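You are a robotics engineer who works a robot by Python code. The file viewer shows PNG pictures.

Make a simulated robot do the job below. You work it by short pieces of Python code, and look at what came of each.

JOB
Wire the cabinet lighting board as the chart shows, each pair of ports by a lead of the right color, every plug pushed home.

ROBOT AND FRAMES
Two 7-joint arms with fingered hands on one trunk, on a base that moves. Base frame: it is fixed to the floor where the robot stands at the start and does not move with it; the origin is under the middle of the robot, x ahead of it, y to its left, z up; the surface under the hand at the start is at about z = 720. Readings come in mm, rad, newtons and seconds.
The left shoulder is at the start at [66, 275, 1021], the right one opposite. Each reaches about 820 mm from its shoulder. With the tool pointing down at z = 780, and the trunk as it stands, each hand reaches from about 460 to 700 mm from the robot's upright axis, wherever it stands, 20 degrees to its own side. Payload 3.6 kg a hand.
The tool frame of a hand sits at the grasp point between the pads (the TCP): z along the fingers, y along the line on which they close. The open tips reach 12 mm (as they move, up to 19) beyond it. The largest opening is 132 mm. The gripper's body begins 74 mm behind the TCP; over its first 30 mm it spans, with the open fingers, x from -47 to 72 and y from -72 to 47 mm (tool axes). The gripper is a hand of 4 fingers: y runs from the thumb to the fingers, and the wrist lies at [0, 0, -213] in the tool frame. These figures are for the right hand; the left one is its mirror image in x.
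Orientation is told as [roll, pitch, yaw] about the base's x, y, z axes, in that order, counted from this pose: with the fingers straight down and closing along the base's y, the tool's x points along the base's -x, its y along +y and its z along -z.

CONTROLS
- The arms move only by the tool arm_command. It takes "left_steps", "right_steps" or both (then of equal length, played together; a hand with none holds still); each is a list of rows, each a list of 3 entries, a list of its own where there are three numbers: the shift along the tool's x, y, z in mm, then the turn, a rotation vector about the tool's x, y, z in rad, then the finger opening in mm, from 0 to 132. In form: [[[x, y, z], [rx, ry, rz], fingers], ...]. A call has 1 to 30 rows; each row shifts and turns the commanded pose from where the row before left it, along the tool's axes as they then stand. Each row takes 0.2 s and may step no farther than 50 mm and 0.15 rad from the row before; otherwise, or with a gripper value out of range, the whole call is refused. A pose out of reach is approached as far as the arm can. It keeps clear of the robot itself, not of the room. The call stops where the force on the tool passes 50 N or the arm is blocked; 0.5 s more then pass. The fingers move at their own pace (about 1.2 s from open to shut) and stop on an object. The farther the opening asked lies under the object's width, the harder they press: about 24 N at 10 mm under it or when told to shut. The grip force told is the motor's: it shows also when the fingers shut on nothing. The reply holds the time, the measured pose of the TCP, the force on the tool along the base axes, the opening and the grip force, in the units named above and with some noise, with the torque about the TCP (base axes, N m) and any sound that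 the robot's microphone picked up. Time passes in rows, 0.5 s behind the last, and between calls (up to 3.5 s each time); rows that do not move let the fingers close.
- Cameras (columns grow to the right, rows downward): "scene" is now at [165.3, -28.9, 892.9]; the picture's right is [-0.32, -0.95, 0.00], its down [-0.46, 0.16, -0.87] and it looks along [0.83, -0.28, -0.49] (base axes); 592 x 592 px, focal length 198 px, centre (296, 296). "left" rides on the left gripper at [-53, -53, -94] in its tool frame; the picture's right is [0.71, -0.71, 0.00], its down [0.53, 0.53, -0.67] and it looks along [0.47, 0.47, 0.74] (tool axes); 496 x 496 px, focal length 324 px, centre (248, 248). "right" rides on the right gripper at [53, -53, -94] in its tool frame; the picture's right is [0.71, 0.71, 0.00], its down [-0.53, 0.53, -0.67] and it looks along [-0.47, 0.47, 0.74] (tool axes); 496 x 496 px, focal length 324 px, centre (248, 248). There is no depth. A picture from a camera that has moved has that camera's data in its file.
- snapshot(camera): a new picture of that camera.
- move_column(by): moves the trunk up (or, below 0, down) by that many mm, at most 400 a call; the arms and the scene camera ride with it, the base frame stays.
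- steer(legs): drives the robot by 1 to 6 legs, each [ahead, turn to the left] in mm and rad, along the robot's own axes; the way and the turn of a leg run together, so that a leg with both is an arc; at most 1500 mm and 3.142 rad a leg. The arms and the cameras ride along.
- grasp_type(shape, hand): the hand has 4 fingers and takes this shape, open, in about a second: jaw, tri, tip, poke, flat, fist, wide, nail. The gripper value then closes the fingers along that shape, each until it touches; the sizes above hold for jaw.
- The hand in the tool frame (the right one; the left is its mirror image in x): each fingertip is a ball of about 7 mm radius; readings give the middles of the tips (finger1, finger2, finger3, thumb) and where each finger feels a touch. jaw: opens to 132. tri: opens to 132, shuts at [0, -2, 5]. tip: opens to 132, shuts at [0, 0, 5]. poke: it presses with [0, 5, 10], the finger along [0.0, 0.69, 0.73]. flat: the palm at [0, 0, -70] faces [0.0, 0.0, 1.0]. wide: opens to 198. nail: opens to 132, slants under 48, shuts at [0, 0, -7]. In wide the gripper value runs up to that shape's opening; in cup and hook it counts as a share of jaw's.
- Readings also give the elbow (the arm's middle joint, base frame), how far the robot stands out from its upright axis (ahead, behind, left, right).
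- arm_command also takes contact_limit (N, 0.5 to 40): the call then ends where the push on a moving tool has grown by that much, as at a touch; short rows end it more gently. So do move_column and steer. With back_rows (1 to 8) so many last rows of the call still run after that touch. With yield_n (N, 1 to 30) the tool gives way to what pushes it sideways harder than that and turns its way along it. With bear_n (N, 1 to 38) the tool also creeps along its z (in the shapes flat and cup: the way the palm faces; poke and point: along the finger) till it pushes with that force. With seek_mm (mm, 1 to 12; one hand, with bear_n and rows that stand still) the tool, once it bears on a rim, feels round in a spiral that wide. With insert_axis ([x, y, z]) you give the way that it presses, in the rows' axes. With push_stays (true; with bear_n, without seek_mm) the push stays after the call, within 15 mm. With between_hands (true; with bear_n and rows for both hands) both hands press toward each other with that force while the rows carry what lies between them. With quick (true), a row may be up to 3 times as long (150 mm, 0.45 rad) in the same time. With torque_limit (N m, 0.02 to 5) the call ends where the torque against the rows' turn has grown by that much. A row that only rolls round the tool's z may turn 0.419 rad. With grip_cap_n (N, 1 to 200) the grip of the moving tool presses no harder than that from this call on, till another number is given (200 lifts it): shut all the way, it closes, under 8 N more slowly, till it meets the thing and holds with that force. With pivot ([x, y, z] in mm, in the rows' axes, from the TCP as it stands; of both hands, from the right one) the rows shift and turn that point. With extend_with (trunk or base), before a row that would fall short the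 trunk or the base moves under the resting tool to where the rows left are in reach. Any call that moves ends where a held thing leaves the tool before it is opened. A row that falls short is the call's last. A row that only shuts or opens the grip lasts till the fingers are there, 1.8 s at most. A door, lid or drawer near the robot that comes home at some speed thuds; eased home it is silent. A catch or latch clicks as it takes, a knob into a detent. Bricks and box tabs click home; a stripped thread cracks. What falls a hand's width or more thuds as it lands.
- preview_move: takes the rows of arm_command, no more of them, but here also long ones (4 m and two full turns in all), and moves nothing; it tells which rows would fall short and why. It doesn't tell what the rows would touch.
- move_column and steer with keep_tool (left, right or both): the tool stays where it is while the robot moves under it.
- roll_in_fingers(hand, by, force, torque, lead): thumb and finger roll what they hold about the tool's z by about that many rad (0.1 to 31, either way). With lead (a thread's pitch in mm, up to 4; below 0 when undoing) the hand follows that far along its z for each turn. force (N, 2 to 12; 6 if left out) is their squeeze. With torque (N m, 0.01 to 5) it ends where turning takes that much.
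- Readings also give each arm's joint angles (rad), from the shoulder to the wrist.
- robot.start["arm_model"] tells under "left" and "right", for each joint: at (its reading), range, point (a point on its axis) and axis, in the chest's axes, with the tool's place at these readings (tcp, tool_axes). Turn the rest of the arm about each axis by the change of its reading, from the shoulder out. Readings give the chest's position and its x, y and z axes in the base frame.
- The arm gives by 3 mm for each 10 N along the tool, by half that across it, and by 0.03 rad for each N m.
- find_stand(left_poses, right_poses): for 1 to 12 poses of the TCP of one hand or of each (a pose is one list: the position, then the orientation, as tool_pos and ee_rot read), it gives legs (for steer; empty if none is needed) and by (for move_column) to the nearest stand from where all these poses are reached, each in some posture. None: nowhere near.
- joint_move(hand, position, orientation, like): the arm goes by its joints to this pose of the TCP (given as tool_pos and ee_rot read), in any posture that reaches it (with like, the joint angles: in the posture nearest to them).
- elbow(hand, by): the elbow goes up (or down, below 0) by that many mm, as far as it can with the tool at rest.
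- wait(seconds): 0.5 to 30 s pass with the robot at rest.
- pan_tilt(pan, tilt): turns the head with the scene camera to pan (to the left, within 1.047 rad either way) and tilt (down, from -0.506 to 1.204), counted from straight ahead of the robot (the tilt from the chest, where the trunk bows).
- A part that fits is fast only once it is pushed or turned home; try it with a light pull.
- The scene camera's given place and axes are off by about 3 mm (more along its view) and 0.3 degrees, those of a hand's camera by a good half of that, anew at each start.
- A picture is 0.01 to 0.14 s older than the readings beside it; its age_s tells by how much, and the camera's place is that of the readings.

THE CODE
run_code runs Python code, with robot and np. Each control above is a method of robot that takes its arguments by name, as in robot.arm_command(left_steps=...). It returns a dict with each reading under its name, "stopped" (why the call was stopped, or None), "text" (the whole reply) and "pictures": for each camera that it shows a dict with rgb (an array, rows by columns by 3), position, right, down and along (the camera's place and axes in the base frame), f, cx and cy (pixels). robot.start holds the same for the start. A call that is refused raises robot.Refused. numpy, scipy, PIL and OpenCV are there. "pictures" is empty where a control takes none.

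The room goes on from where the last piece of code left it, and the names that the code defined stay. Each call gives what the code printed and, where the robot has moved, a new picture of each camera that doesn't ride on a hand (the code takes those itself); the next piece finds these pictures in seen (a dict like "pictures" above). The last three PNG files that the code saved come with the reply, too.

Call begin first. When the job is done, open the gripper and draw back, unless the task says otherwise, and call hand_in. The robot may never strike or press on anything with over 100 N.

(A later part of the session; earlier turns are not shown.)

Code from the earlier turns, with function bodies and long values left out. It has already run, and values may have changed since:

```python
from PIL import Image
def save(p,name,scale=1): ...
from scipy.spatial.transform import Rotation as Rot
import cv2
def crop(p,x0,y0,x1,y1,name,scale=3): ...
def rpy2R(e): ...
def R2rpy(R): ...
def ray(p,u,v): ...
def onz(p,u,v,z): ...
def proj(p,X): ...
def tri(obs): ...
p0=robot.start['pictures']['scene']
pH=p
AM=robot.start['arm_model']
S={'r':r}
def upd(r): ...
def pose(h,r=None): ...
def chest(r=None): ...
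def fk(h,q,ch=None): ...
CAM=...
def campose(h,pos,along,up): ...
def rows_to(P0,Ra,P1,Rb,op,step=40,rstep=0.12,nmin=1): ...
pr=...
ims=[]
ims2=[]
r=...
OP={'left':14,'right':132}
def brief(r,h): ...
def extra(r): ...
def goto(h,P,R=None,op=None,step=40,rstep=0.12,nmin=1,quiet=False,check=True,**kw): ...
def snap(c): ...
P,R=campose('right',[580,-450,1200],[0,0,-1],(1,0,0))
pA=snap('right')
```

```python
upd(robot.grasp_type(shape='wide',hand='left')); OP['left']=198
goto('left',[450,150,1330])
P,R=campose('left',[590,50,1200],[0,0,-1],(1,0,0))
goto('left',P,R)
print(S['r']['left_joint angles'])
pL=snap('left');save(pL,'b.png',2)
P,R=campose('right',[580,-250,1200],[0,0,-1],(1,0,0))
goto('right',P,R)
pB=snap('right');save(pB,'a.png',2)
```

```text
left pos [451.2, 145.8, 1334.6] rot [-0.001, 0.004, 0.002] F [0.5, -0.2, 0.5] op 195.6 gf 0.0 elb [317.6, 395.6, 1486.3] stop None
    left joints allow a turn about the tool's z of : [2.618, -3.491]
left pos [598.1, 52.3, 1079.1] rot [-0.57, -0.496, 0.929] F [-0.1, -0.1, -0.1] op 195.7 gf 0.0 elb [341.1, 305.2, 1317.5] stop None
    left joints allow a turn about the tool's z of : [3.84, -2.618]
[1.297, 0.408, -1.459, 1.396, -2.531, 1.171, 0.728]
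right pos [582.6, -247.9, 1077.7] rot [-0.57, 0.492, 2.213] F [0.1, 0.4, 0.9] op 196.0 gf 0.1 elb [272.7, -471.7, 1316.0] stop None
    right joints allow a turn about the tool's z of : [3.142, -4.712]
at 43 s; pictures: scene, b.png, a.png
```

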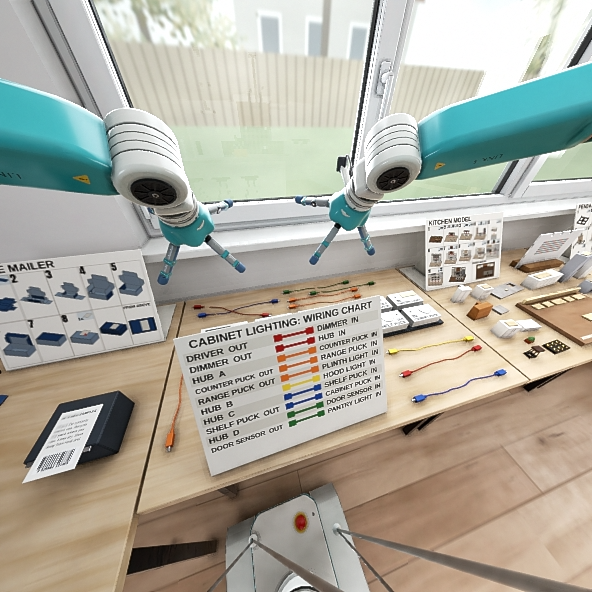

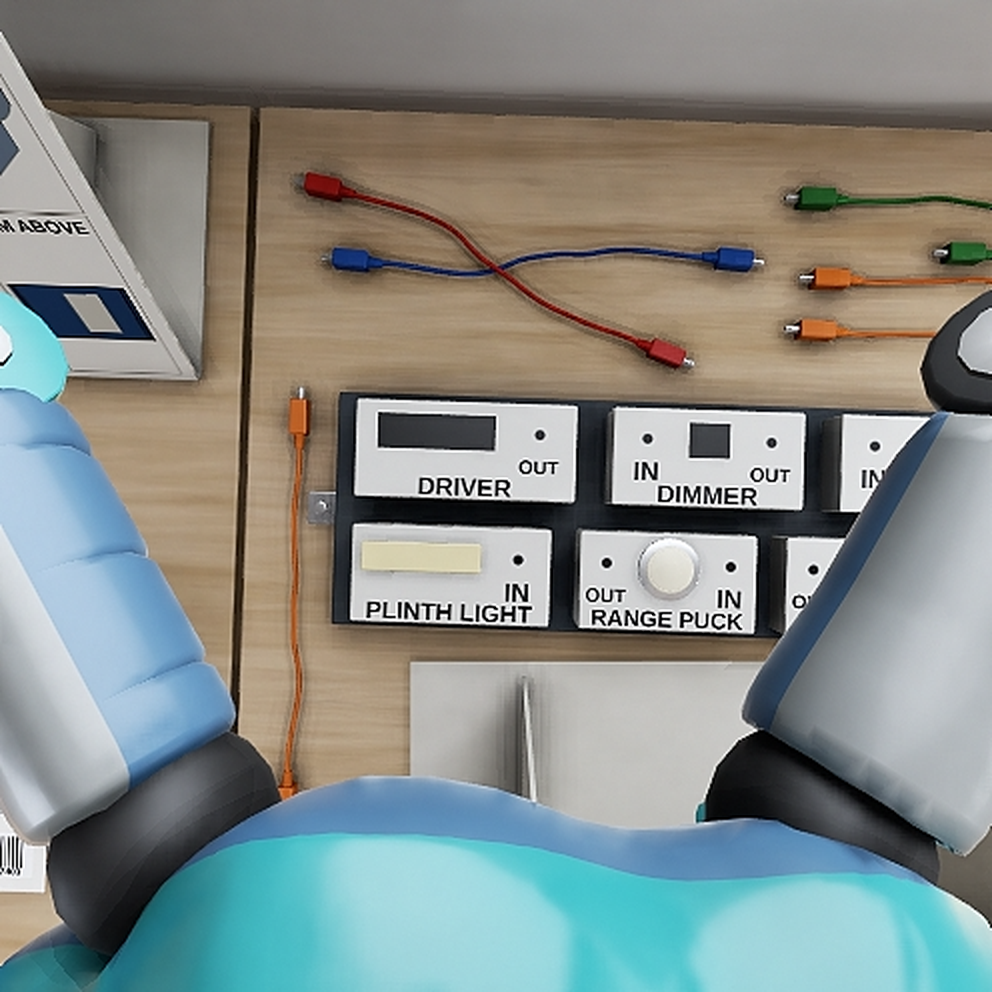

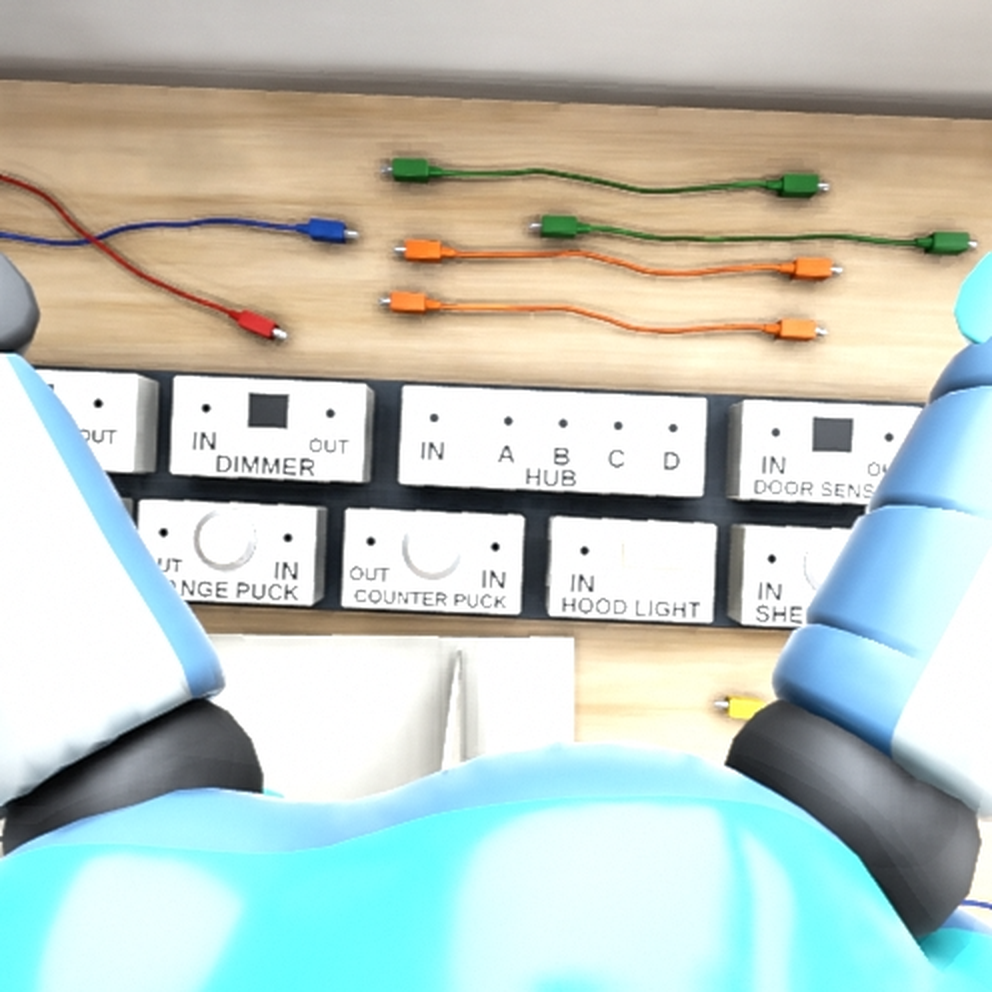

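```python
def blob(p,u,v,w=5):
    g=p['rgb'].astype(float).mean(2)
    for _ in range(3):
        iu,iv=int(round(u)),int(round(v))
        W=g[iv-w:iv+w+1,iu-w:iu+w+1]
        if W.shape!=(2*w+1,2*w+1): return None
        bg=np.median(np.r_[W[0],W[-1],W[:,0],W[:,-1]])
        m=np.clip(bg-W-0.25*(bg-W.min()),0,None)
        if bg-W.min()<50: return None
        yy,xx=np.mgrid[-w:w+1,-w:w+1]
        u=iu+(m*xx).sum()/m.sum();v=iv+(m*yy).sum()/m.sum()
    return u+0.5,v+0.5
oA=dict(hubIN=(131,425),hubA=(205,428),hubB=(260,430),hubC=(314,431),hubD=(369,433),doorIN=(472,436),doorOUT=(585,440),pantryIN=(680,443),counterIN=(193,553),hoodIN=(282,556),shelfIN=(469,563),shelfOUT=(594,567),cabIN=(680,570))
oB=dict(driverOUT=(98,403),dimIN=(206,408),dimOUT=(330,413),hubIN=(434,418),hubA=(508,421),hubB=(563,423),hubC=(618,426),hubD=(673,428),doorIN=(775,432),doorOUT=(889,437),rangeOUT=(163,532),rangeIN=(288,538),counterOUT=(370,541),counterIN=(495,547),hoodIN=(584,551),shelfIN=(771,559))
oL=dict(driverOUT=(540,435),dimIN=(647,439),dimOUT=(771,443),hubIN=(875,446),plinthIN=(518,560),rangeOUT=(607,563),rangeIN=(731,567),counterOUT=(813,570))
PORT={}
for n in {**oA,**oB,**oL}:
    obs=[(p,*blob(p,o[n][0]/2,o[n][1]/2)) for p,o in [(pA,oA),(pB,oB),(pL,oL)] if n in o]
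    if len(obs)>1:
        X,e=tri(obs);print(n,X,e)
    PORT[n]=np.mean([onz(*o,755) for o in obs],0)
for n in PORT: print(n,PORT[n])
```

```text
hubIN [ 628.827 -204.733  761.169] [[0.2, 0.6], [-0.3, 0.9], [0.3, -1.4]]
hubA [ 627.711 -255.326  762.616] [[-0.0, -0.2], [0.0, 0.2]]
hubB [ 626.241 -292.396  762.524] [[-0.0, -0.1], [0.0, 0.1]]
hubC [ 624.819 -329.463  762.385] [[-0.0, -0.2], [0.0, 0.2]]
hubD [ 623.425 -366.564  762.232] [[-0.0, -0.2], [0.0, 0.2]]
doorIN [ 620.796 -435.807  762.218] [[-0.0, -0.2], [0.0, 0.2]]
doorOUT [ 617.807 -512.168  762.071] [[-0.0, -0.2], [-0.0, 0.2]]
counterIN [ 542.751 -247.081  762.605] [[-0.0, -0.2], [0.0, 0.2]]
hoodIN [ 540.418 -307.138  762.447] [[-0.0, -0.2], [0.0, 0.2]]
shelfIN [ 535.476 -433.478  762.274] [[-0.0, -0.3], [0.0, 0.3]]
driverOUT [636.999  21.839 762.158] [[-0.0, 1.2], [0.1, -1.2]]
dimIN [634.334 -50.879 761.601] [[-0.0, 1.2], [0.1, -1.2]]
dimOUT [ 631.157 -134.799  760.97 ] [[-0.0, 1.2], [0.1, -1.2]]
rangeOUT [550.4   -22.636 761.97 ] [[-0.1, 0.9], [0.0, -1.0]]
rangeIN [ 547.121 -106.468  761.109] [[-0.1, 0.9], [0.0, -0.9]]
counterOUT [ 544.758 -162.612  760.815] [[-0.1, 1.0], [0.0, -1.0]]
hubIN [ 629.474 -204.476  755.   ]
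hubA [ 628.567 -253.676  755.   ]
hubB [ 627.062 -291.405  755.   ]
hubC [ 625.6   -329.118  755.   ]
hubD [ 624.167 -366.842  755.   ]
doorIN [ 621.493 -437.226  755.   ]
doorOUT [ 618.441 -514.792  755.   ]
pantryIN [ 615.547 -578.518  755.   ]
counterIN [ 542.127 -245.279  755.   ]
hoodIN [ 539.767 -306.397  755.   ]
shelfIN [ 534.758 -434.855  755.   ]
shelfOUT [ 530.947 -518.934  755.   ]
cabIN [ 528.685 -578.172  755.   ]
driverOUT [637.865  23.863 755.   ]
dimIN [635.092 -50.107 755.   ]
dimOUT [ 631.798 -135.24   755.   ]
rangeOUT [549.854 -21.471 755.   ]
rangeIN [ 546.597 -106.622  755.   ]
counterOUT [ 544.228 -163.509  755.   ]
plinthIN [550.687  36.779 755.   ]
at 43 s; pictures: none, as the robot has not moved
```

```python
for n in {**oA,**oB,**oL}:
    PORT[n]=np.mean([onz(p,*blob(p,o[n][0]/2,o[n][1]/2),762) for p,o in [(pA,oA),(pB,oB),(pL,oL)] if n in o],0)
PL=dict(g1l=(pB,410,170),g1r=(pB,799,185),g2l=(pB,559,227),g2r=(pB,950,243),o1l=(pB,423,251),o1r=(pB,813,269),o2l=(pB,408,302),o2r=(pB,797,330),
 b1l=(pL,351,260),b1r=(pL,736,260),r1l=(pL,322,186),r1r=(pL,666,353),o3b=(pL,300,415),yl=(pA,466,712))
for n,(p,u,v) in PL.items(): print(n,onz(p,u/2,v/2,728))
print(tri([(pB,205,85),(pA,62.5,88.5)]),tri([(pB,399.5,92.5),(pA,257.5,94.5)]))
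print('table corner',tri([(pA,466,65),(pH,476,258)]))
for y in [-450,-150,100]:
    for x in [730,780,820]:
        print(x,y,robot.find_stand(right_poses=[[x,y,725,0,0,1.57]])['text'])
P,R=campose('right',[560,-450,1150],[-1,0.8,-0.7],(0,0,1))
print(P,R2rpy(R))
```

```text
g1l [ 814.661 -183.484  728.   ]
g1r [ 804.738 -466.665  728.   ]
g2l [ 773.507 -292.192  728.   ]
g2r [ 762.916 -576.531  728.   ]
o1l [ 755.647 -193.234  728.   ]
o1r [ 743.616 -477.064  728.   ]
o2l [ 718.44  -182.483  728.   ]
o2r [ 699.174 -465.598  728.   ]
b1l [767.084 156.56  728.   ]
b1r [ 765.707 -123.644  728.   ]
r1l [821.191 177.488 728.   ]
r1r [698.193 -72.286 728.   ]
o3b [654.362 194.046 728.   ]
yl [ 422.878 -428.986  728.   ]
(array([ 813.101, -183.9  ,  731.01 ]), [[0.0, 0.0], [-0.0, -0.0]]) (array([ 804.528, -466.746,  727.704]), [[-0.0, 0.2], [-0.0, -0.2]])
table corner (array([ 855.488, -787.886,  705.554]), [[1.5, 1.4], [-0.8, -0.3]])
730 -450 legs: [[0.0, -0.785], [212.1, 0.0], [0.0, 1.047]]
by: -300.0
780 -450 legs: [[0.0, -0.785], [212.1, 0.0], [0.0, 1.309]]
by: -300.0
820 -450 legs: [[0.0, -1.107], [335.4, 0.0], [0.0, 1.63]]
by: -400.0
730 -150 legs: [[0.0, -0.785], [106.1, 0.0], [0.0, 1.309]]
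by: -400.0
780 -150 legs: [[0.0, -0.464], [167.7, 0.0], [0.0, 0.988]]
by: -300.0
820 -150 legs: [[0.0, -0.464], [167.7, 0.0], [0.0, 1.511]]
by: -200.0
730 100 legs: [[75.0, 0.0], [0.0, 1.047]]
by: -300.0
780 100 legs: [[75.0, 0.0], [0.0, 1.047]]
by: -300.0
820 100 legs: [[75.0, 0.0], [0.0, 1.571]]
by: -400.0
[ 475.085 -382.068 1098.73 ] [-1.894  0.759 -2.472]
at 43 s; pictures: scene
```

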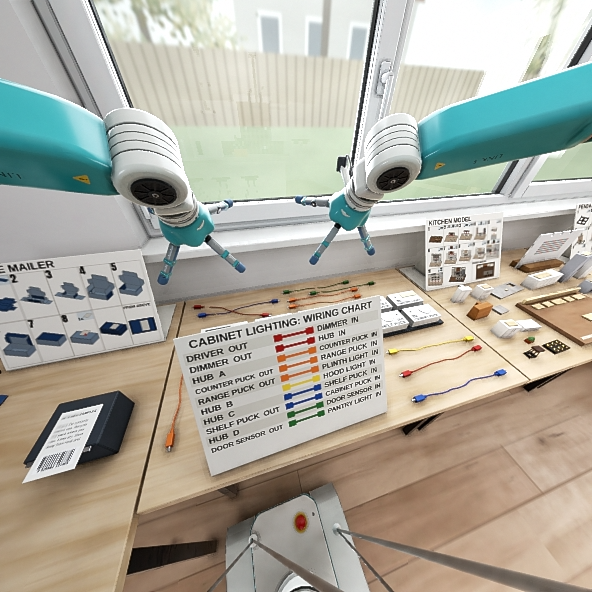

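```python
for up in [(0,0,1),(0,0,-1),(1,0,0),(-1,0,0)]:
    P,R=campose('right',[330,-620,1150],[-0.2,1,-0.35],up)
    rows=rows_to(*pose('right'),P,R,198,step=50,rstep=.15)
    pr=robot.preview_move(right_steps=rows)
    print(up,P,R2rpy(R),pr['text'])
```

```text
(0, 0, 1) [ 307.282 -506.411 1117.823] [-2.112  0.708  2.966] right hand would fall short: row 12, 13, 14 (row 12: joint 5, 6 at its end (1 is at the shoulder); short by 10.0 mm and 0.052 rad; the last pose is in reach with the trunk moved by -300.0 mm; with extend_with the robot looks for a place from which the rows are in reach)
right fingertips at the last pose, as now bent (base frame): [[392.0, -538.0, 1183.0], [381.0, -481.0, 1047.0], [237.0, -510.0, 1047.0], [248.0, -567.0, 1183.0]]
(0, 0, -1) [ 308.195 -510.975 1104.262] [ 0.375 -0.351  0.916] every row is in reach
right fingertips at the last pose, as now bent (base frame): [[254.0, -598.0, 1088.0], [229.0, -472.0, 1160.0], [373.0, -443.0, 1160.0], [398.0, -569.0, 1088.0]]
(1, 0, 0) [ 314.783 -507.437 1110.603] [-1.227 -0.578  2.376] every row is in reach
right fingertips at the last pose, as now bent (base frame): [[372.0, -584.0, 1063.0], [246.0, -512.0, 1037.0], [246.0, -463.0, 1176.0], [372.0, -535.0, 1202.0]]
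(-1, 0, 0) [ 300.694 -509.948 1111.482] [1.177 1.022 0.606] right hand would fall short: row 18, 19, 20, 21 (row 18: joint 3, 6 at its end (1 is at the shoulder); short by 5.0 mm and 0.035 rad; no clear posture reaches the last pose from here; it does with the base 100.0 mm ahead and 0.0 to the left; it does with the tool turned by [-0.227, -0.157, 0.454] rad about the base axes; with extend_with the robot looks for a place from which the rows are in reach)
right fingertips at the last pose, as now bent (base frame): [[274.0, -552.0, 1208.0], [363.0, -442.0, 1169.0], [363.0, -491.0, 1030.0], [274.0, -601.0, 1069.0]]
at 43 s; pictures: scene
```

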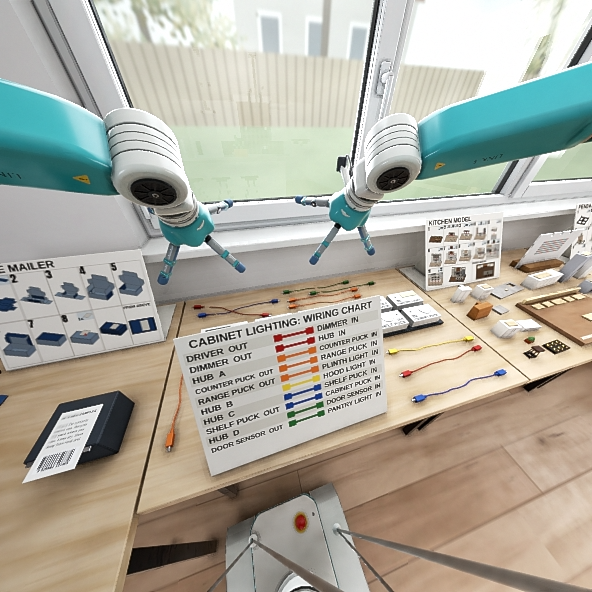

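```python
P,R=campose('right',[330,-620,1150],[-0.2,1,-0.35],(1,0,0))
goto('right',P,R)
pS=snap('right');Image.fromarray(np.rot90(pS['rgb'],1)).resize((992,992),Image.LANCZOS).save('a.png')
P,R=campose('right',[330,-620,1150],[-0.55,1,-0.35],(1,0,0))
goto('right',P,R)
pS2=snap('right');Image.fromarray(np.rot90(pS2['rgb'],1)).resize((992,992),Image.LANCZOS).save('b.png')
```

```text
right pos [319.0, -506.7, 1114.3] rot [-1.224, -0.574, 2.379] F [0.5, 0.1, -0.6] op 196.0 gf 0.0 elb [96.3, -587.3, 1427.5] stop None
    right joints allow a turn about the tool's z of : [1.92, -4.189]
right pos [280.6, -517.1, 1112.9] rot [-1.156, -0.66, 2.604] F [-0.2, -0.6, 0.2] op 196.0 gf 0.1 elb [115.6, -583.0, 1416.7] stop None
    right joints allow a turn about the tool's z of : [1.92, -4.189]
at 47 s; pictures: scene, a.png, b.png
```

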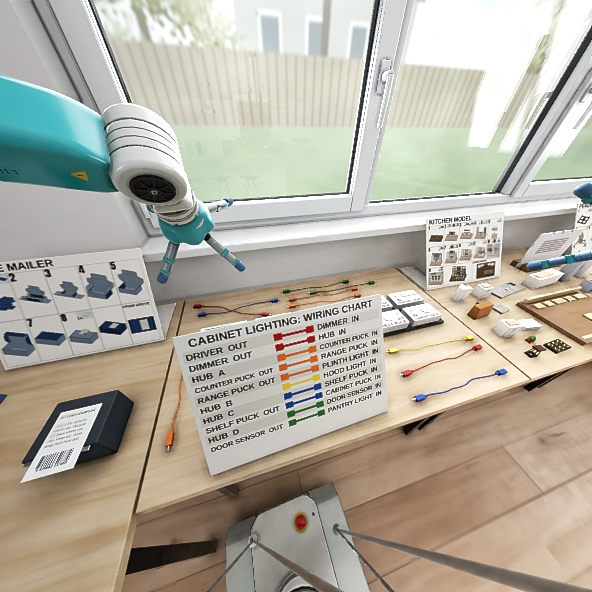

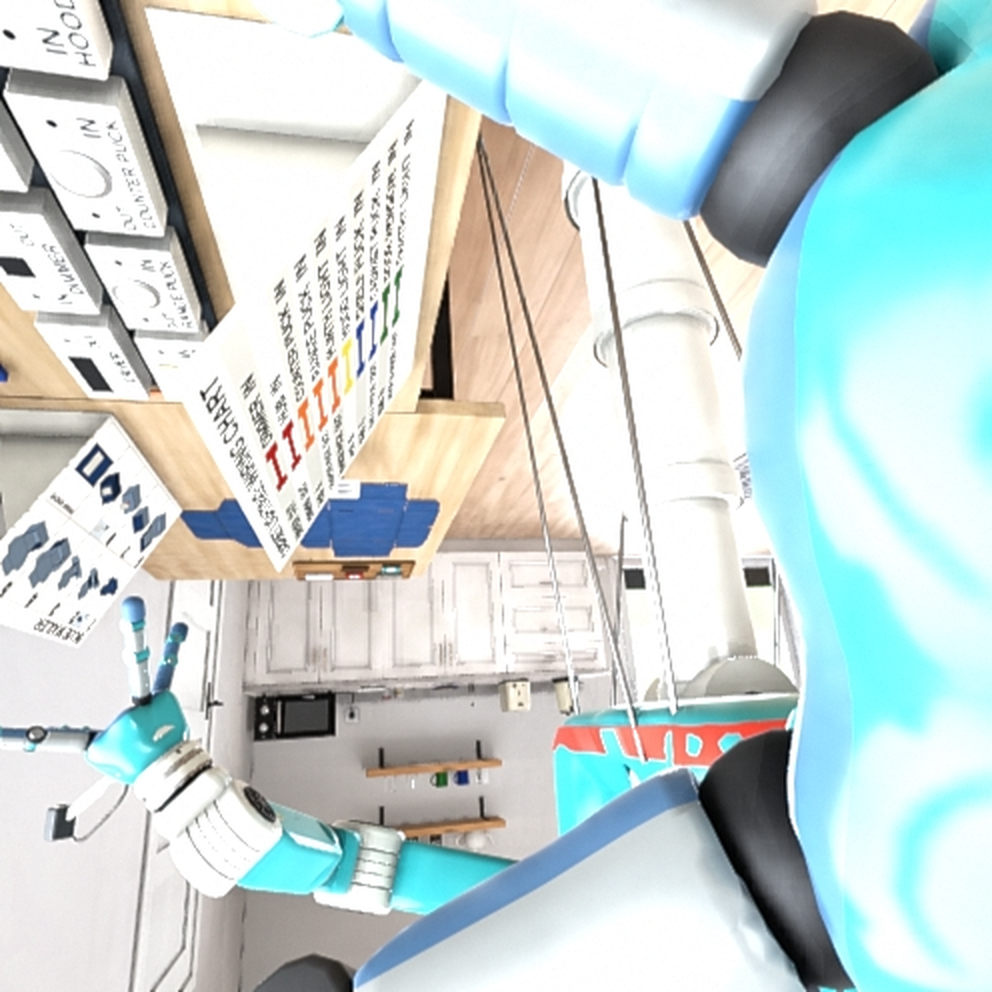

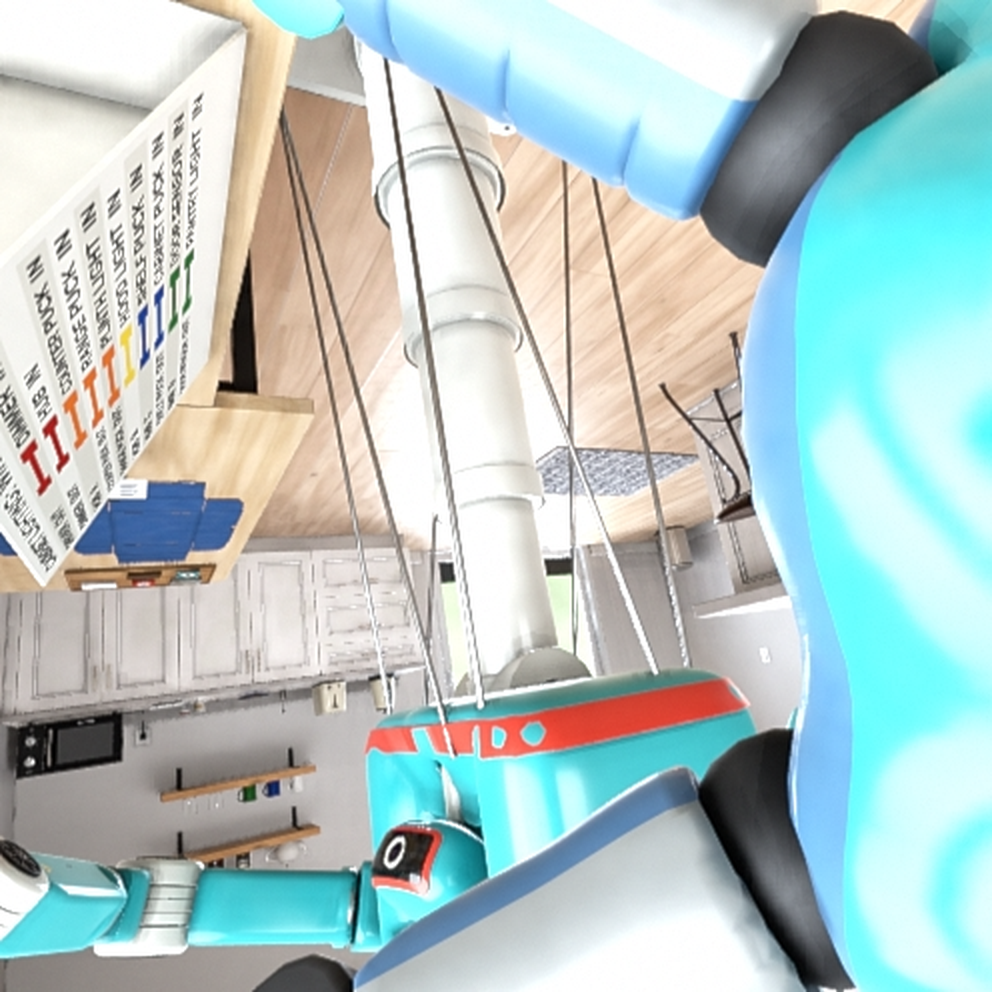

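```python
print('legs',onz(p0,452,458,0),onz(p0,470,451,0),onz(p0,190,578,0),onz(pH,240,455,0),onz(pH,428,430,0),onz(pH,447,433,0))
print('base corners',onz(pH,248,445,250),onz(pH,343,445,250))
goto('right',[400,-520,1150],rpy2R([-0.567,0.493,2.21]))
goto('left',[380,200,1200],rpy2R([0,0,0]))
r=upd(robot.move_column(by=-170,keep_tool='both'));brief(r,'left');brief(r,'right');print(r['chest position'],r['chest axes'])
P,R=campose('right',[400,-480,940],[0,0,-1],(1,0,0))
goto('right',P,R)
print(S['r']['right_joint angles'])
pC=snap('right');save(pC,'a.png',2)
```

```text
legs [ 311.383 -694.585    0.   ] [ 305.685 -781.864    0.   ] [338.927 203.589   0.   ] [209.017 275.75    0.   ] [ 311.735 -695.087    0.   ] [ 298.639 -788.564   -0.   ]
base corners [229.653 194.127 250.   ] [ 229.612 -190.154  250.   ]
Traceback (most recent call last):
  File "code12", line 4, in <module>
    goto('right',[400,-520,1150],rpy2R([-0.567,0.493,2.21]))
    ~~~~^^^^^^^^^^^^^^^^^^^^^^^^^^^^^^^^^^^^^^^^^^^^^^^^^^^^
  File "code6", line 16, in goto
    raise RuntimeError(pr['text'])
RuntimeError: right hand would fall short: row 3, 4, 5, 6, 7, 8, 9, 10, 11 (row 3: joint 3, 5 at its end (1 is at the shoulder); short by 5.0 mm and 0.07 rad; another posture of the arm reaches the last pose; with extend_with the robot looks for a place from which the rows are in reach)
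right fingertips at the last pose, as now bent (base frame): [[442.0, -594.0, 1214.0], [334.0, -594.0, 1115.0], [333.0, -447.0, 1115.0], [442.0, -446.0, 1215.0]]
at 47 s; pictures: scene
```

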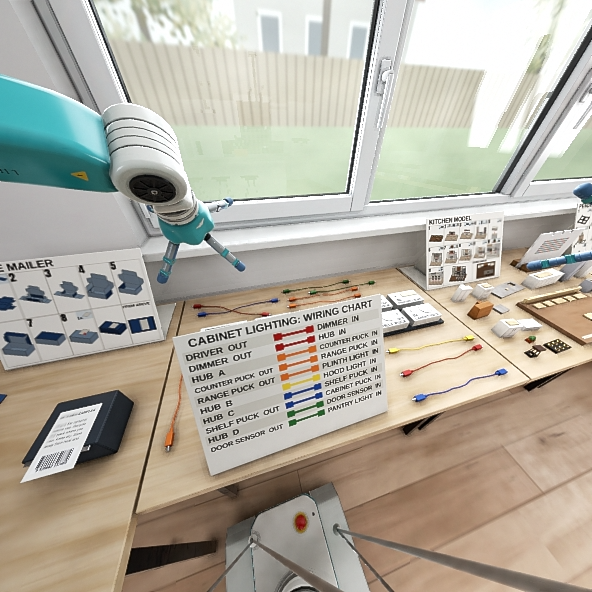

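```python
def down(yaw): return rpy2R([0,0,yaw])
def joints(h): return np.array(S['r'][h+'_joint angles'])
goto('right',[400,-500,1050],down(1.57));print(joints('right'))
goto('left',[380,220,1150],down(1.57));print(joints('left'))
r=upd(robot.move_column(by=-170,keep_tool='both'));brief(r,'left');brief(r,'right');print(r['chest position'],r['chest axes'])
print(joints('right'),joints('left'))
```

```text
Traceback (most recent call last):
  File "code13", line 4, in <module>
    goto('right',[400,-500,1050],down(1.57));print(joints('right'))
    ~~~~^^^^^^^^^^^^^^^^^^^^^^^^^^^^^^^^^^^^
  File "code6", line 16, in goto
    raise RuntimeError(pr['text'])
RuntimeError: right hand would fall short: row 4, 5, 6, 7, 8, 9, 10, 11, 12 (row 4: joint 3, 5 at its end (1 is at the shoulder); short by 9.0 mm and 0.105 rad; another posture of the arm reaches the last pose; with extend_with the robot looks for a place from which the rows are in reach)
right fingertips at the last pose, as now bent (base frame): [[400.0, -605.0, 1069.0], [296.0, -501.0, 1069.0], [400.0, -397.0, 1069.0], [505.0, -500.0, 1071.0]]
at 47 s; pictures: scene
```

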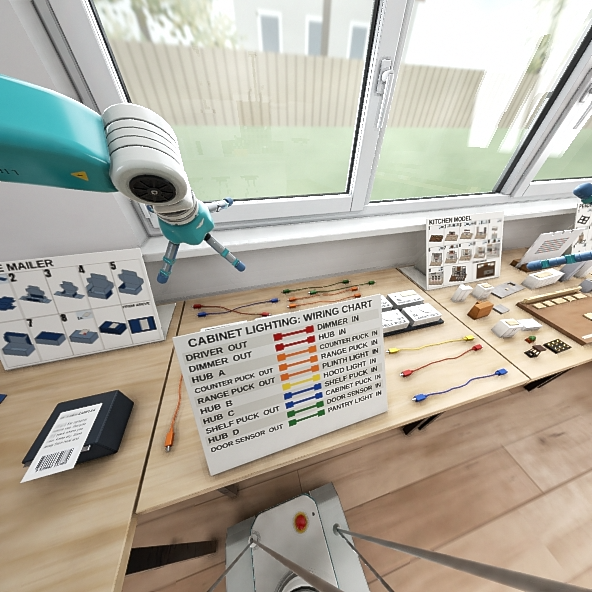

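```python
from scipy.optimize import least_squares
print(joints('right'),joints('left'))
def ik(h,P,R,q0,ch=None,w=0.5,elbz=None):
    lo,hi=np.array(AM[h]['range']).T
    def f(q):
        T,RT,pts,_=fk(h,q,ch)
        e=[T-P,200*Rot.from_matrix(RT@R.T).as_rotvec(),w*(q-q0)]
        if elbz is not None: e.append([0.05*(pts[3][2]-elbz)])
        return np.concatenate(e)
    s=least_squares(f,np.clip(q0,lo+.06,hi-.06),bounds=(lo+.05,hi-.05))
    return s.x,np.linalg.norm(s.fun[:6])
q,e=ik('right',np.array([420,-500,1120.]),down(1.57),np.array([1.2,1.2,-1.1,1.5,-1.3,1.2,0.5]));print(q,e,fk('right',q)[2])
r=upd(robot.joint_move(hand='right',position=[420,-500,1120],orientation=[0,0,1.57],like=q.tolist()));brief(r,'right');extra(r);print(joints('right'))
goto('left',[400,220,1150],down(1.57));print(joints('left'))
r=upd(robot.move_column(by=-170,keep_tool='both'));brief(r,'left');brief(r,'right');print(r['chest position'],r['chest axes'])
print(joints('right'),joints('left'))
```

```text
[ 1.087  1.63  -2.302  1.297 -2.754 -1.532  1.182] [ 1.306  0.412 -1.466  1.401 -2.52   1.171  0.731]
[ 1.027  1.541 -1.255  1.68  -1.479  1.273  0.363] 0.0006550489152388765 [[  20.623 -214.698 1376.562]
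 [  37.867 -279.875 1385.851]
 [  63.815 -369.14  1396.995]
 [ 151.478 -570.496 1414.783]
 [ 244.906 -566.19  1390.302]
 [ 420.012 -499.892 1332.838]
 [ 420.017 -499.989 1277.864]]
right pos [419.3, -499.9, 1119.3] rot [-0.002, 0.0, 1.571] F [0.3, -0.5, 0.2] op 196.0 gf 0.2 elb [149.8, -570.7, 1416.0] stop None
[ 0.984  1.532 -1.213  1.681 -1.496  1.274  0.368]
left pos [399.2, 220.5, 1148.6] rot [-0.004, 0.005, 1.569] F [0.1, -0.8, 0.0] op 196.0 gf 0.2 elb [274.0, 481.6, 1352.9] stop None
    left joints allow a turn about the tool's z of : [4.189, -1.745]
[ 1.112  1.005 -1.054  2.037 -1.696  1.613  1.222]
left pos [399.1, 221.3, 1149.7] rot [-0.004, 0.003, 1.569] F [-0.7, 0.1, -0.4] op 196.0 gf 0.1 elb [283.7, 471.2, 1271.0] stop None
right pos [420.4, -499.0, 1121.4] rot [-0.002, 0.0, 1.568] F [-0.2, 0.3, -0.6] op 196.0 gf 0.2 elb [138.5, -569.1, 1297.0] stop None
[3.4, 0.4, 1207.5] [[0.9999, 0.0, -0.0135], [0.0, 1.0, 0.0], [0.0135, 0.0, 0.9999]]
[ 1.281  1.639 -1.073  1.648 -1.335  1.682  0.339] [ 1.447  1.068 -0.883  1.955 -1.319  1.869  1.244]
at 57 s; pictures: scene
```

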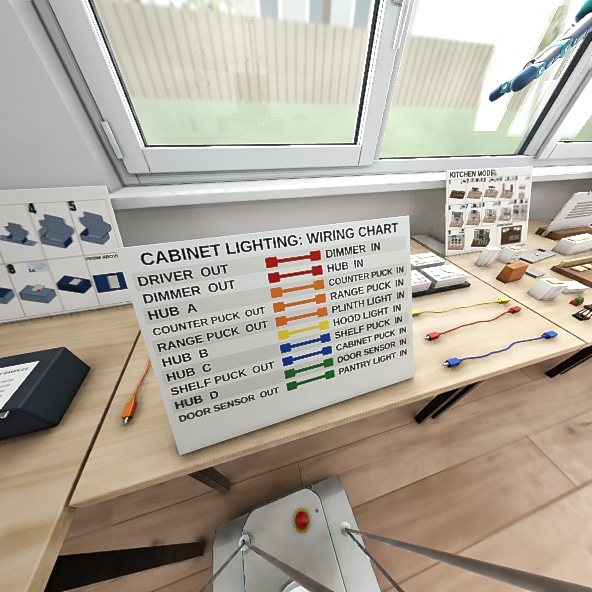

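```python
pM=seen['scene']
upd(robot.grasp_type(shape='tip',hand='right')); OP['right']=40
upd(robot.grasp_type(shape='tip',hand='left')); OP['left']=40
goto('right',[400,-260,1130],down(1.57))
goto('left',[400,220,1130],down(1.57))
upd(robot.steer(legs=[[-120,0],[0,-0.6]]))
r=upd(robot.pan_tilt(pan=-1.0,tilt=0.5));print(r['robot x, y, heading'],r['stands out'])
```

```text
right pos [399.2, -257.3, 1131.0] rot [0.002, 0.004, 1.572] F [0.2, 0.1, -0.7] op 40.9 gf 0.0 elb [253.7, -497.0, 1292.3] stop None
    right joints allow a turn about the tool's z of : [1.92, -4.189]
left pos [400.5, 220.9, 1129.6] rot [0.003, -0.003, 1.573] F [0.1, -0.6, 1.2] op 104.1 gf 0.0 elb [280.9, 476.5, 1272.2] stop None
    left joints allow a turn about the tool's z of : [4.189, -1.745]
[-103.6, 27.9, -0.603] [479.0, 261.0, 541.0, 564.0]
at 66 s; pictures: scene
```

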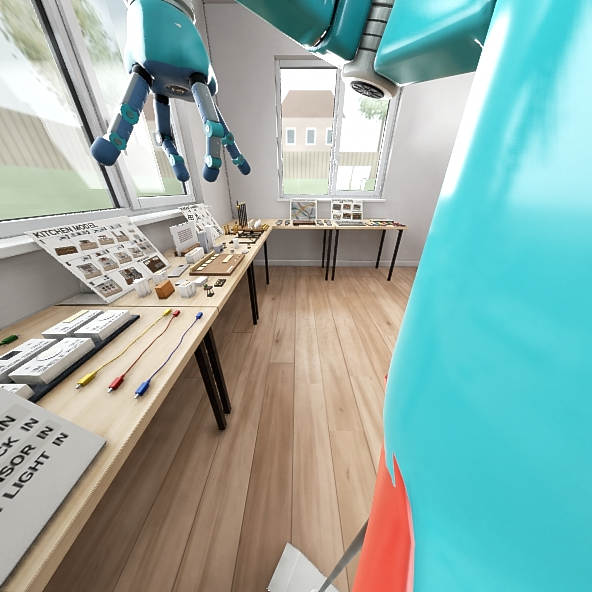

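```python
def base(): return np.array(S['r']['robot x, y, heading'],float)
def wrap(a): return (a+np.pi)%(2*np.pi)-np.pi
def st(legs,**kw):
    r=upd(robot.steer(legs=legs,**kw))
    print('steer',np.round(legs,3).tolist(),'->',r['robot x, y, heading'],r['stopped']); extra(r); return r
b=base()
st([[0,-1.5708-b[2]]])
b=base()
st([[(b[1]-50)-(-510),0]])
b=base()
st([[0,-b[2]]])
r=upd(robot.pan_tilt(pan=0,tilt=0.75))
```

```text
steer [[0.0, -0.968]] -> [-61.7, 21.7, -1.561] None
steer [[481.7, 0.0]] -> [-55.3, -464.1, -1.559] None
steer [[0.0, 1.559]] -> [-56.0, -528.6, 0.03] None
at 80 s; pictures: scene
```

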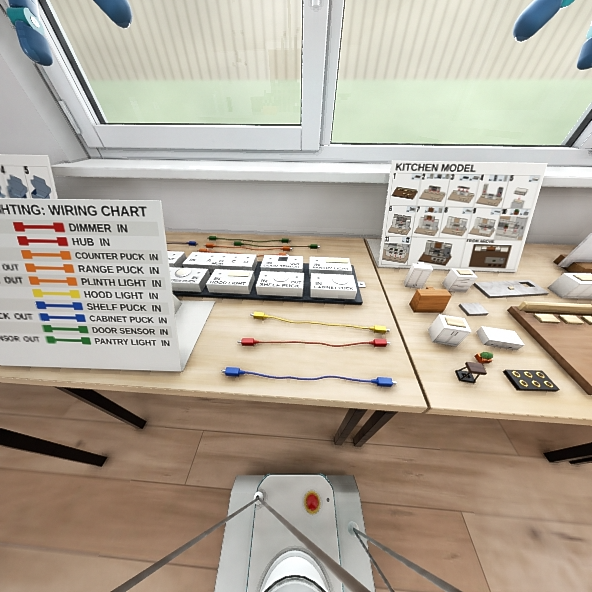

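```python
p=seen['scene'];pN=p
for n,uv in dict(yl=(260,315),yr=(380,328),rl=(248,342),rr=(380,342),bl=(232,371),br=(385,381),orange=(412,310),white=(430,338),tab=(458,378),ctr=(162,201),kb=(380,266),kt=(393,161)).items(): print(n,onz(p,*uv,726))
print('chart tr',tri([(p0,438,101),(p,162,201)]))
print('kit tl',tri([(pM,447,170),(p,393,161)]))
for n in PORT: print(n,proj(p,PORT[n]))
goto('right',[360,-700,1000],down(1.57))
goto('left',[340,-450,1100],down(1.57))
goto('left',[350,-450,950],down(1.57))
goto('left',[355,-440,800],down(1.57),contact_limit=5)
goto('right',[360,-700,800],down(1.57))
print(joints('left'),joints('right'))
pl1=snap('left');pr1=snap('right');save(pl1,'a.png',2);save(pr1,'b.png',2)
```

```text
yl [ 419.223 -430.471  726.   ]
yr [ 387.587 -709.074  726.   ]
rl [ 342.356 -417.074  726.   ]
rr [ 349.997 -698.554  726.   ]
bl [ 277.376 -399.882  726.   ]
br [ 266.038 -684.115  726.   ]
orange [ 445.819 -803.961  726.   ]
white [ 363.211 -809.946  726.   ]
tab [ 275.299 -820.543  726.   ]
ctr [1226.391  234.847  726.   ]
kb [ 635.362 -778.415  726.   ]
kt [ 2443.302 -1410.313   726.   ]
chart tr (array([ 427.989, -305.597,  983.411]), [[-0.0, 1.0], [-0.4, -0.6]])
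kit tl (array([ 791.081, -785.866,  981.103]), [[-0.0, 0.1], [0.0, -0.2]])
hubIN [196.454 254.585]
hubA [212.597 254.988]
hubB [224.441 255.42 ]
hubC [236.355 255.847]
hubD [248.344 256.272]
doorIN [270.901 257.071]
doorOUT [296.044 257.98 ]
pantryIN [317.481 258.807]
counterIN [199.351 271.328]
hoodIN [220.696 272.18 ]
shelfIN [266.296 274.011]
shelfOUT [297.298 275.353]
cabIN [319.013 276.215]
driverOUT [125.992 252.144]
dimIN [148.358 252.931]
dimOUT [174.391 253.864]
rangeOUT [121.489 268.428]
rangeIN [150.192 269.568]
counterOUT [169.565 270.38 ]
plinthIN [100.94  267.899]
right pos [358.0, -698.7, 998.8] rot [0.005, 0.001, 1.565] F [0.9, 0.1, -0.2] op 39.8 gf 0.1 elb [259.6, -971.6, 1221.6] stop None
    right joints allow a turn about the tool's z of : [1.571, -4.189]
left pos [337.7, -451.0, 1097.1] rot [0.0, -0.007, 1.569] F [0.5, 0.6, -0.6] op 40.0 gf 0.1 elb [279.9, -170.8, 1273.3] stop None
    left joints allow a turn about the tool's z of : [4.363, -1.571]
left pos [350.0, -449.5, 954.2] rot [0.0, 0.001, 1.567] F [0.0, 0.6, 0.1] op 40.0 gf 0.1 elb [280.1, -168.2, 1193.5] stop None
    left joints allow a turn about the tool's z of : [4.363, -1.571]
left pos [355.3, -445.1, 798.0] rot [0.001, 0.003, 1.569] F [-0.1, 0.4, -0.6] op 40.0 gf 0.0 elb [260.3, -186.7, 1105.2] stop None
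    left joints allow a turn about the tool's z of : [4.363, -2.269]
right pos [361.7, -702.4, 800.8] rot [0.003, -0.001, 1.567] F [-0.4, 0.7, 0.5] op 39.8 gf 0.1 elb [249.7, -950.1, 1112.0] stop None
    right joints allow a turn about the tool's z of : [2.443, -4.363]
[ 1.164  0.464 -1.485  1.546 -1.923  1.276  1.33 ] [ 1.059  0.764 -1.428  1.731 -1.944  1.26   1.258]
at 92 s; pictures: scene, a.png, b.png
```

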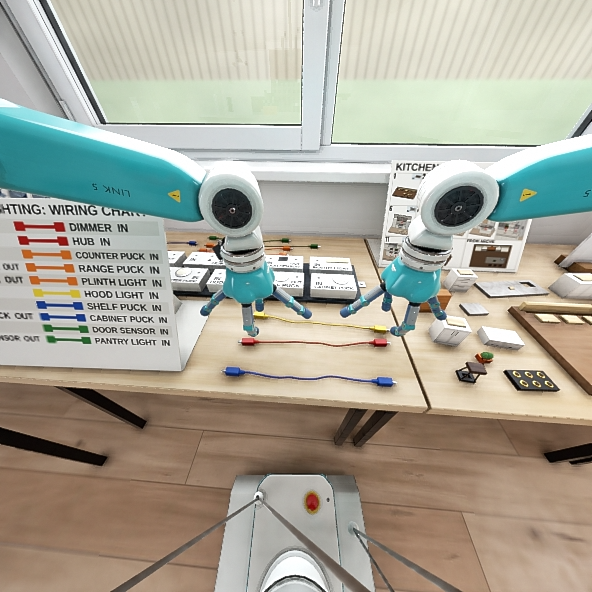

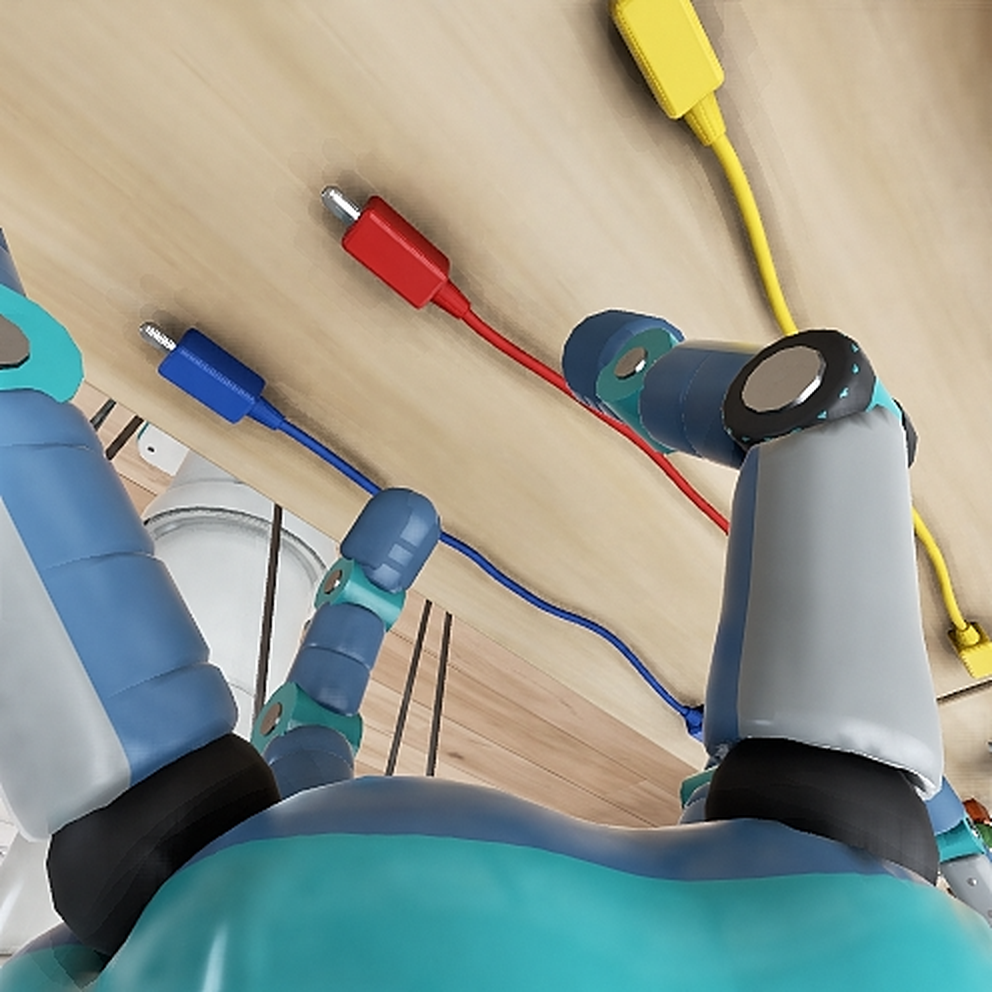

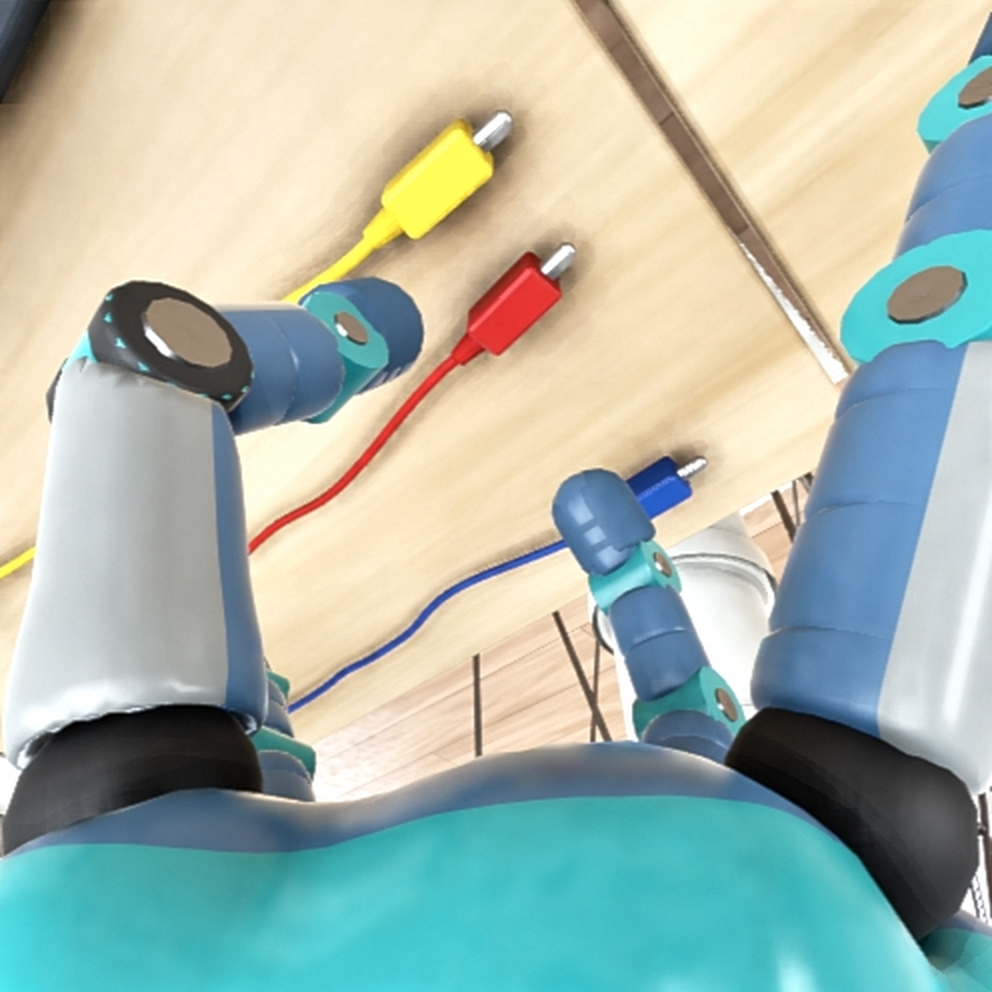

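```python
from scipy.spatial import ConvexHull
from scipy import ndimage as ndi
def cmask(p,col):
    im=p['rgb'].astype(float);R_,G,B=im[...,0],im[...,1],im[...,2]
    hsv=cv2.cvtColor(p['rgb'],cv2.COLOR_RGB2HSV).astype(float);H=hsv[...,0]*2;Sx=hsv[...,1]/255;V=hsv[...,2]
    if col=='red': return ((H<12)|(H>340))&(Sx>0.55)&(V>50)
    if col=='orange': return (H>12)&(H<36)&(Sx>0.62)&(V>80)
    if col=='yellow': return (H>44)&(H<70)&(Sx>0.5)&(V>90)
    if col=='green': return (H>85)&(H<155)&(Sx>0.4)&(V>30)
    if col=='blue': return (H>212)&(H<245)&(Sx>0.68)&(V>40)
DIM=dict(L=26.,W=16.,T=11.,pin=11.,pr=2.75,sr=10.)
def boxpts(D,rr=1.0):
    pts=[]
    for sx in(-1,1):
        for sy in(-1,1):
            for sz in(-1,1):
                c=np.array([sx*D['L']/2,sy*D['W']/2,sz*D['T']/2]);s=np.array([sx,sy,sz])
                for k in range(3):
                    d=s*rr*0.6;d[k]=0;pts.append(c-d)
    return np.array(pts)
def drawplug(im,p,C,R,D,sc,x0=0,y0=0,col=(0,255,0)):
    f=lambda X:tuple(np.round((proj(p,C+R@np.array(X,float))-[x0,y0])*sc-0.5).astype(int).tolist())
    a,b,c=D['L']/2,D['W']/2,D['T']/2
    V=[(i*a,j*b,k*c) for i in(-1,1) for j in(-1,1) for k in(-1,1)]
    for i in range(8):
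        for j in range(i):
            if bin(i^j).count('1')==1: cv2.line(im,f(V[i]),f(V[j]),col,1)
    cv2.line(im,f((a,0,0)),f((a+D['pin'],0,0)),(255,0,255),1);cv2.circle(im,f((a+D['pin'],0,0)),3,(255,0,255),1)
    cv2.line(im,f((-a,0,0)),f((-a-D['sr'],0,0)),(0,255,255),1)
def zoom(p,X,w=50,sc=5,plugs=[],marks=[]):
    u,v=proj(p,X) if len(X)==3 else X
    x0=int(u-w);y0=int(v-w)
    im=np.array(Image.fromarray(p['rgb']).crop((x0,y0,x0+2*w,y0+2*w)).resize((2*w*sc,2*w*sc),Image.BICUBIC))
    for C,R in plugs: drawplug(im,p,C,R,DIM,sc,x0,y0)
    for M in marks:
        q=np.round((proj(p,M)-[x0,y0])*sc-0.5).astype(int);cv2.drawMarker(im,tuple(q.tolist()),(255,0,0),cv2.MARKER_CROSS,12,1)
    cv2.putText(im,f'{x0},{y0} x{sc}',(2,12),0,0.45,(0,0,0),1)
    return im
def show(ims,name='a.png',cols=4):
    H=max(i.shape[0] for i in ims);Wd=max(i.shape[1] for i in ims);cols=min(cols,len(ims));rows=-(-len(ims)//cols)
    out=np.zeros((H*rows,Wd*cols,3),np.uint8)
    for k,i in enumerate(ims): out[(k//cols)*H:(k//cols)*H+i.shape[0],(k%cols)*Wd:(k%cols)*Wd+i.shape[1]]=i
    Image.fromarray(out).save(name)
goto('left',[340,-415,775],down(1.57),contact_limit=5);pl2=snap('left')
goto('left',[310,-470,790],down(1.57),contact_limit=5);pl3=snap('left')
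X=np.array([343,-417,726.])
show([zoom(p,X,55,5) for p in (pl1,pl2,pl3)])
```

```text
left pos [341.4, -412.1, 773.9] rot [0.001, 0.003, 1.569] F [-0.3, -0.2, -0.1] op 40.0 gf 0.2 elb [249.1, -157.5, 1095.3] stop None
    left joints allow a turn about the tool's z of : [4.363, -2.269]
left pos [310.3, -468.0, 792.8] rot [0.001, 0.003, 1.569] F [0.5, -0.8, -0.1] op 40.0 gf 0.1 elb [261.1, -199.5, 1097.1] stop None
    left joints allow a turn about the tool's z of : [4.538, -2.094]
at 98 s; pictures: scene, a.png
```

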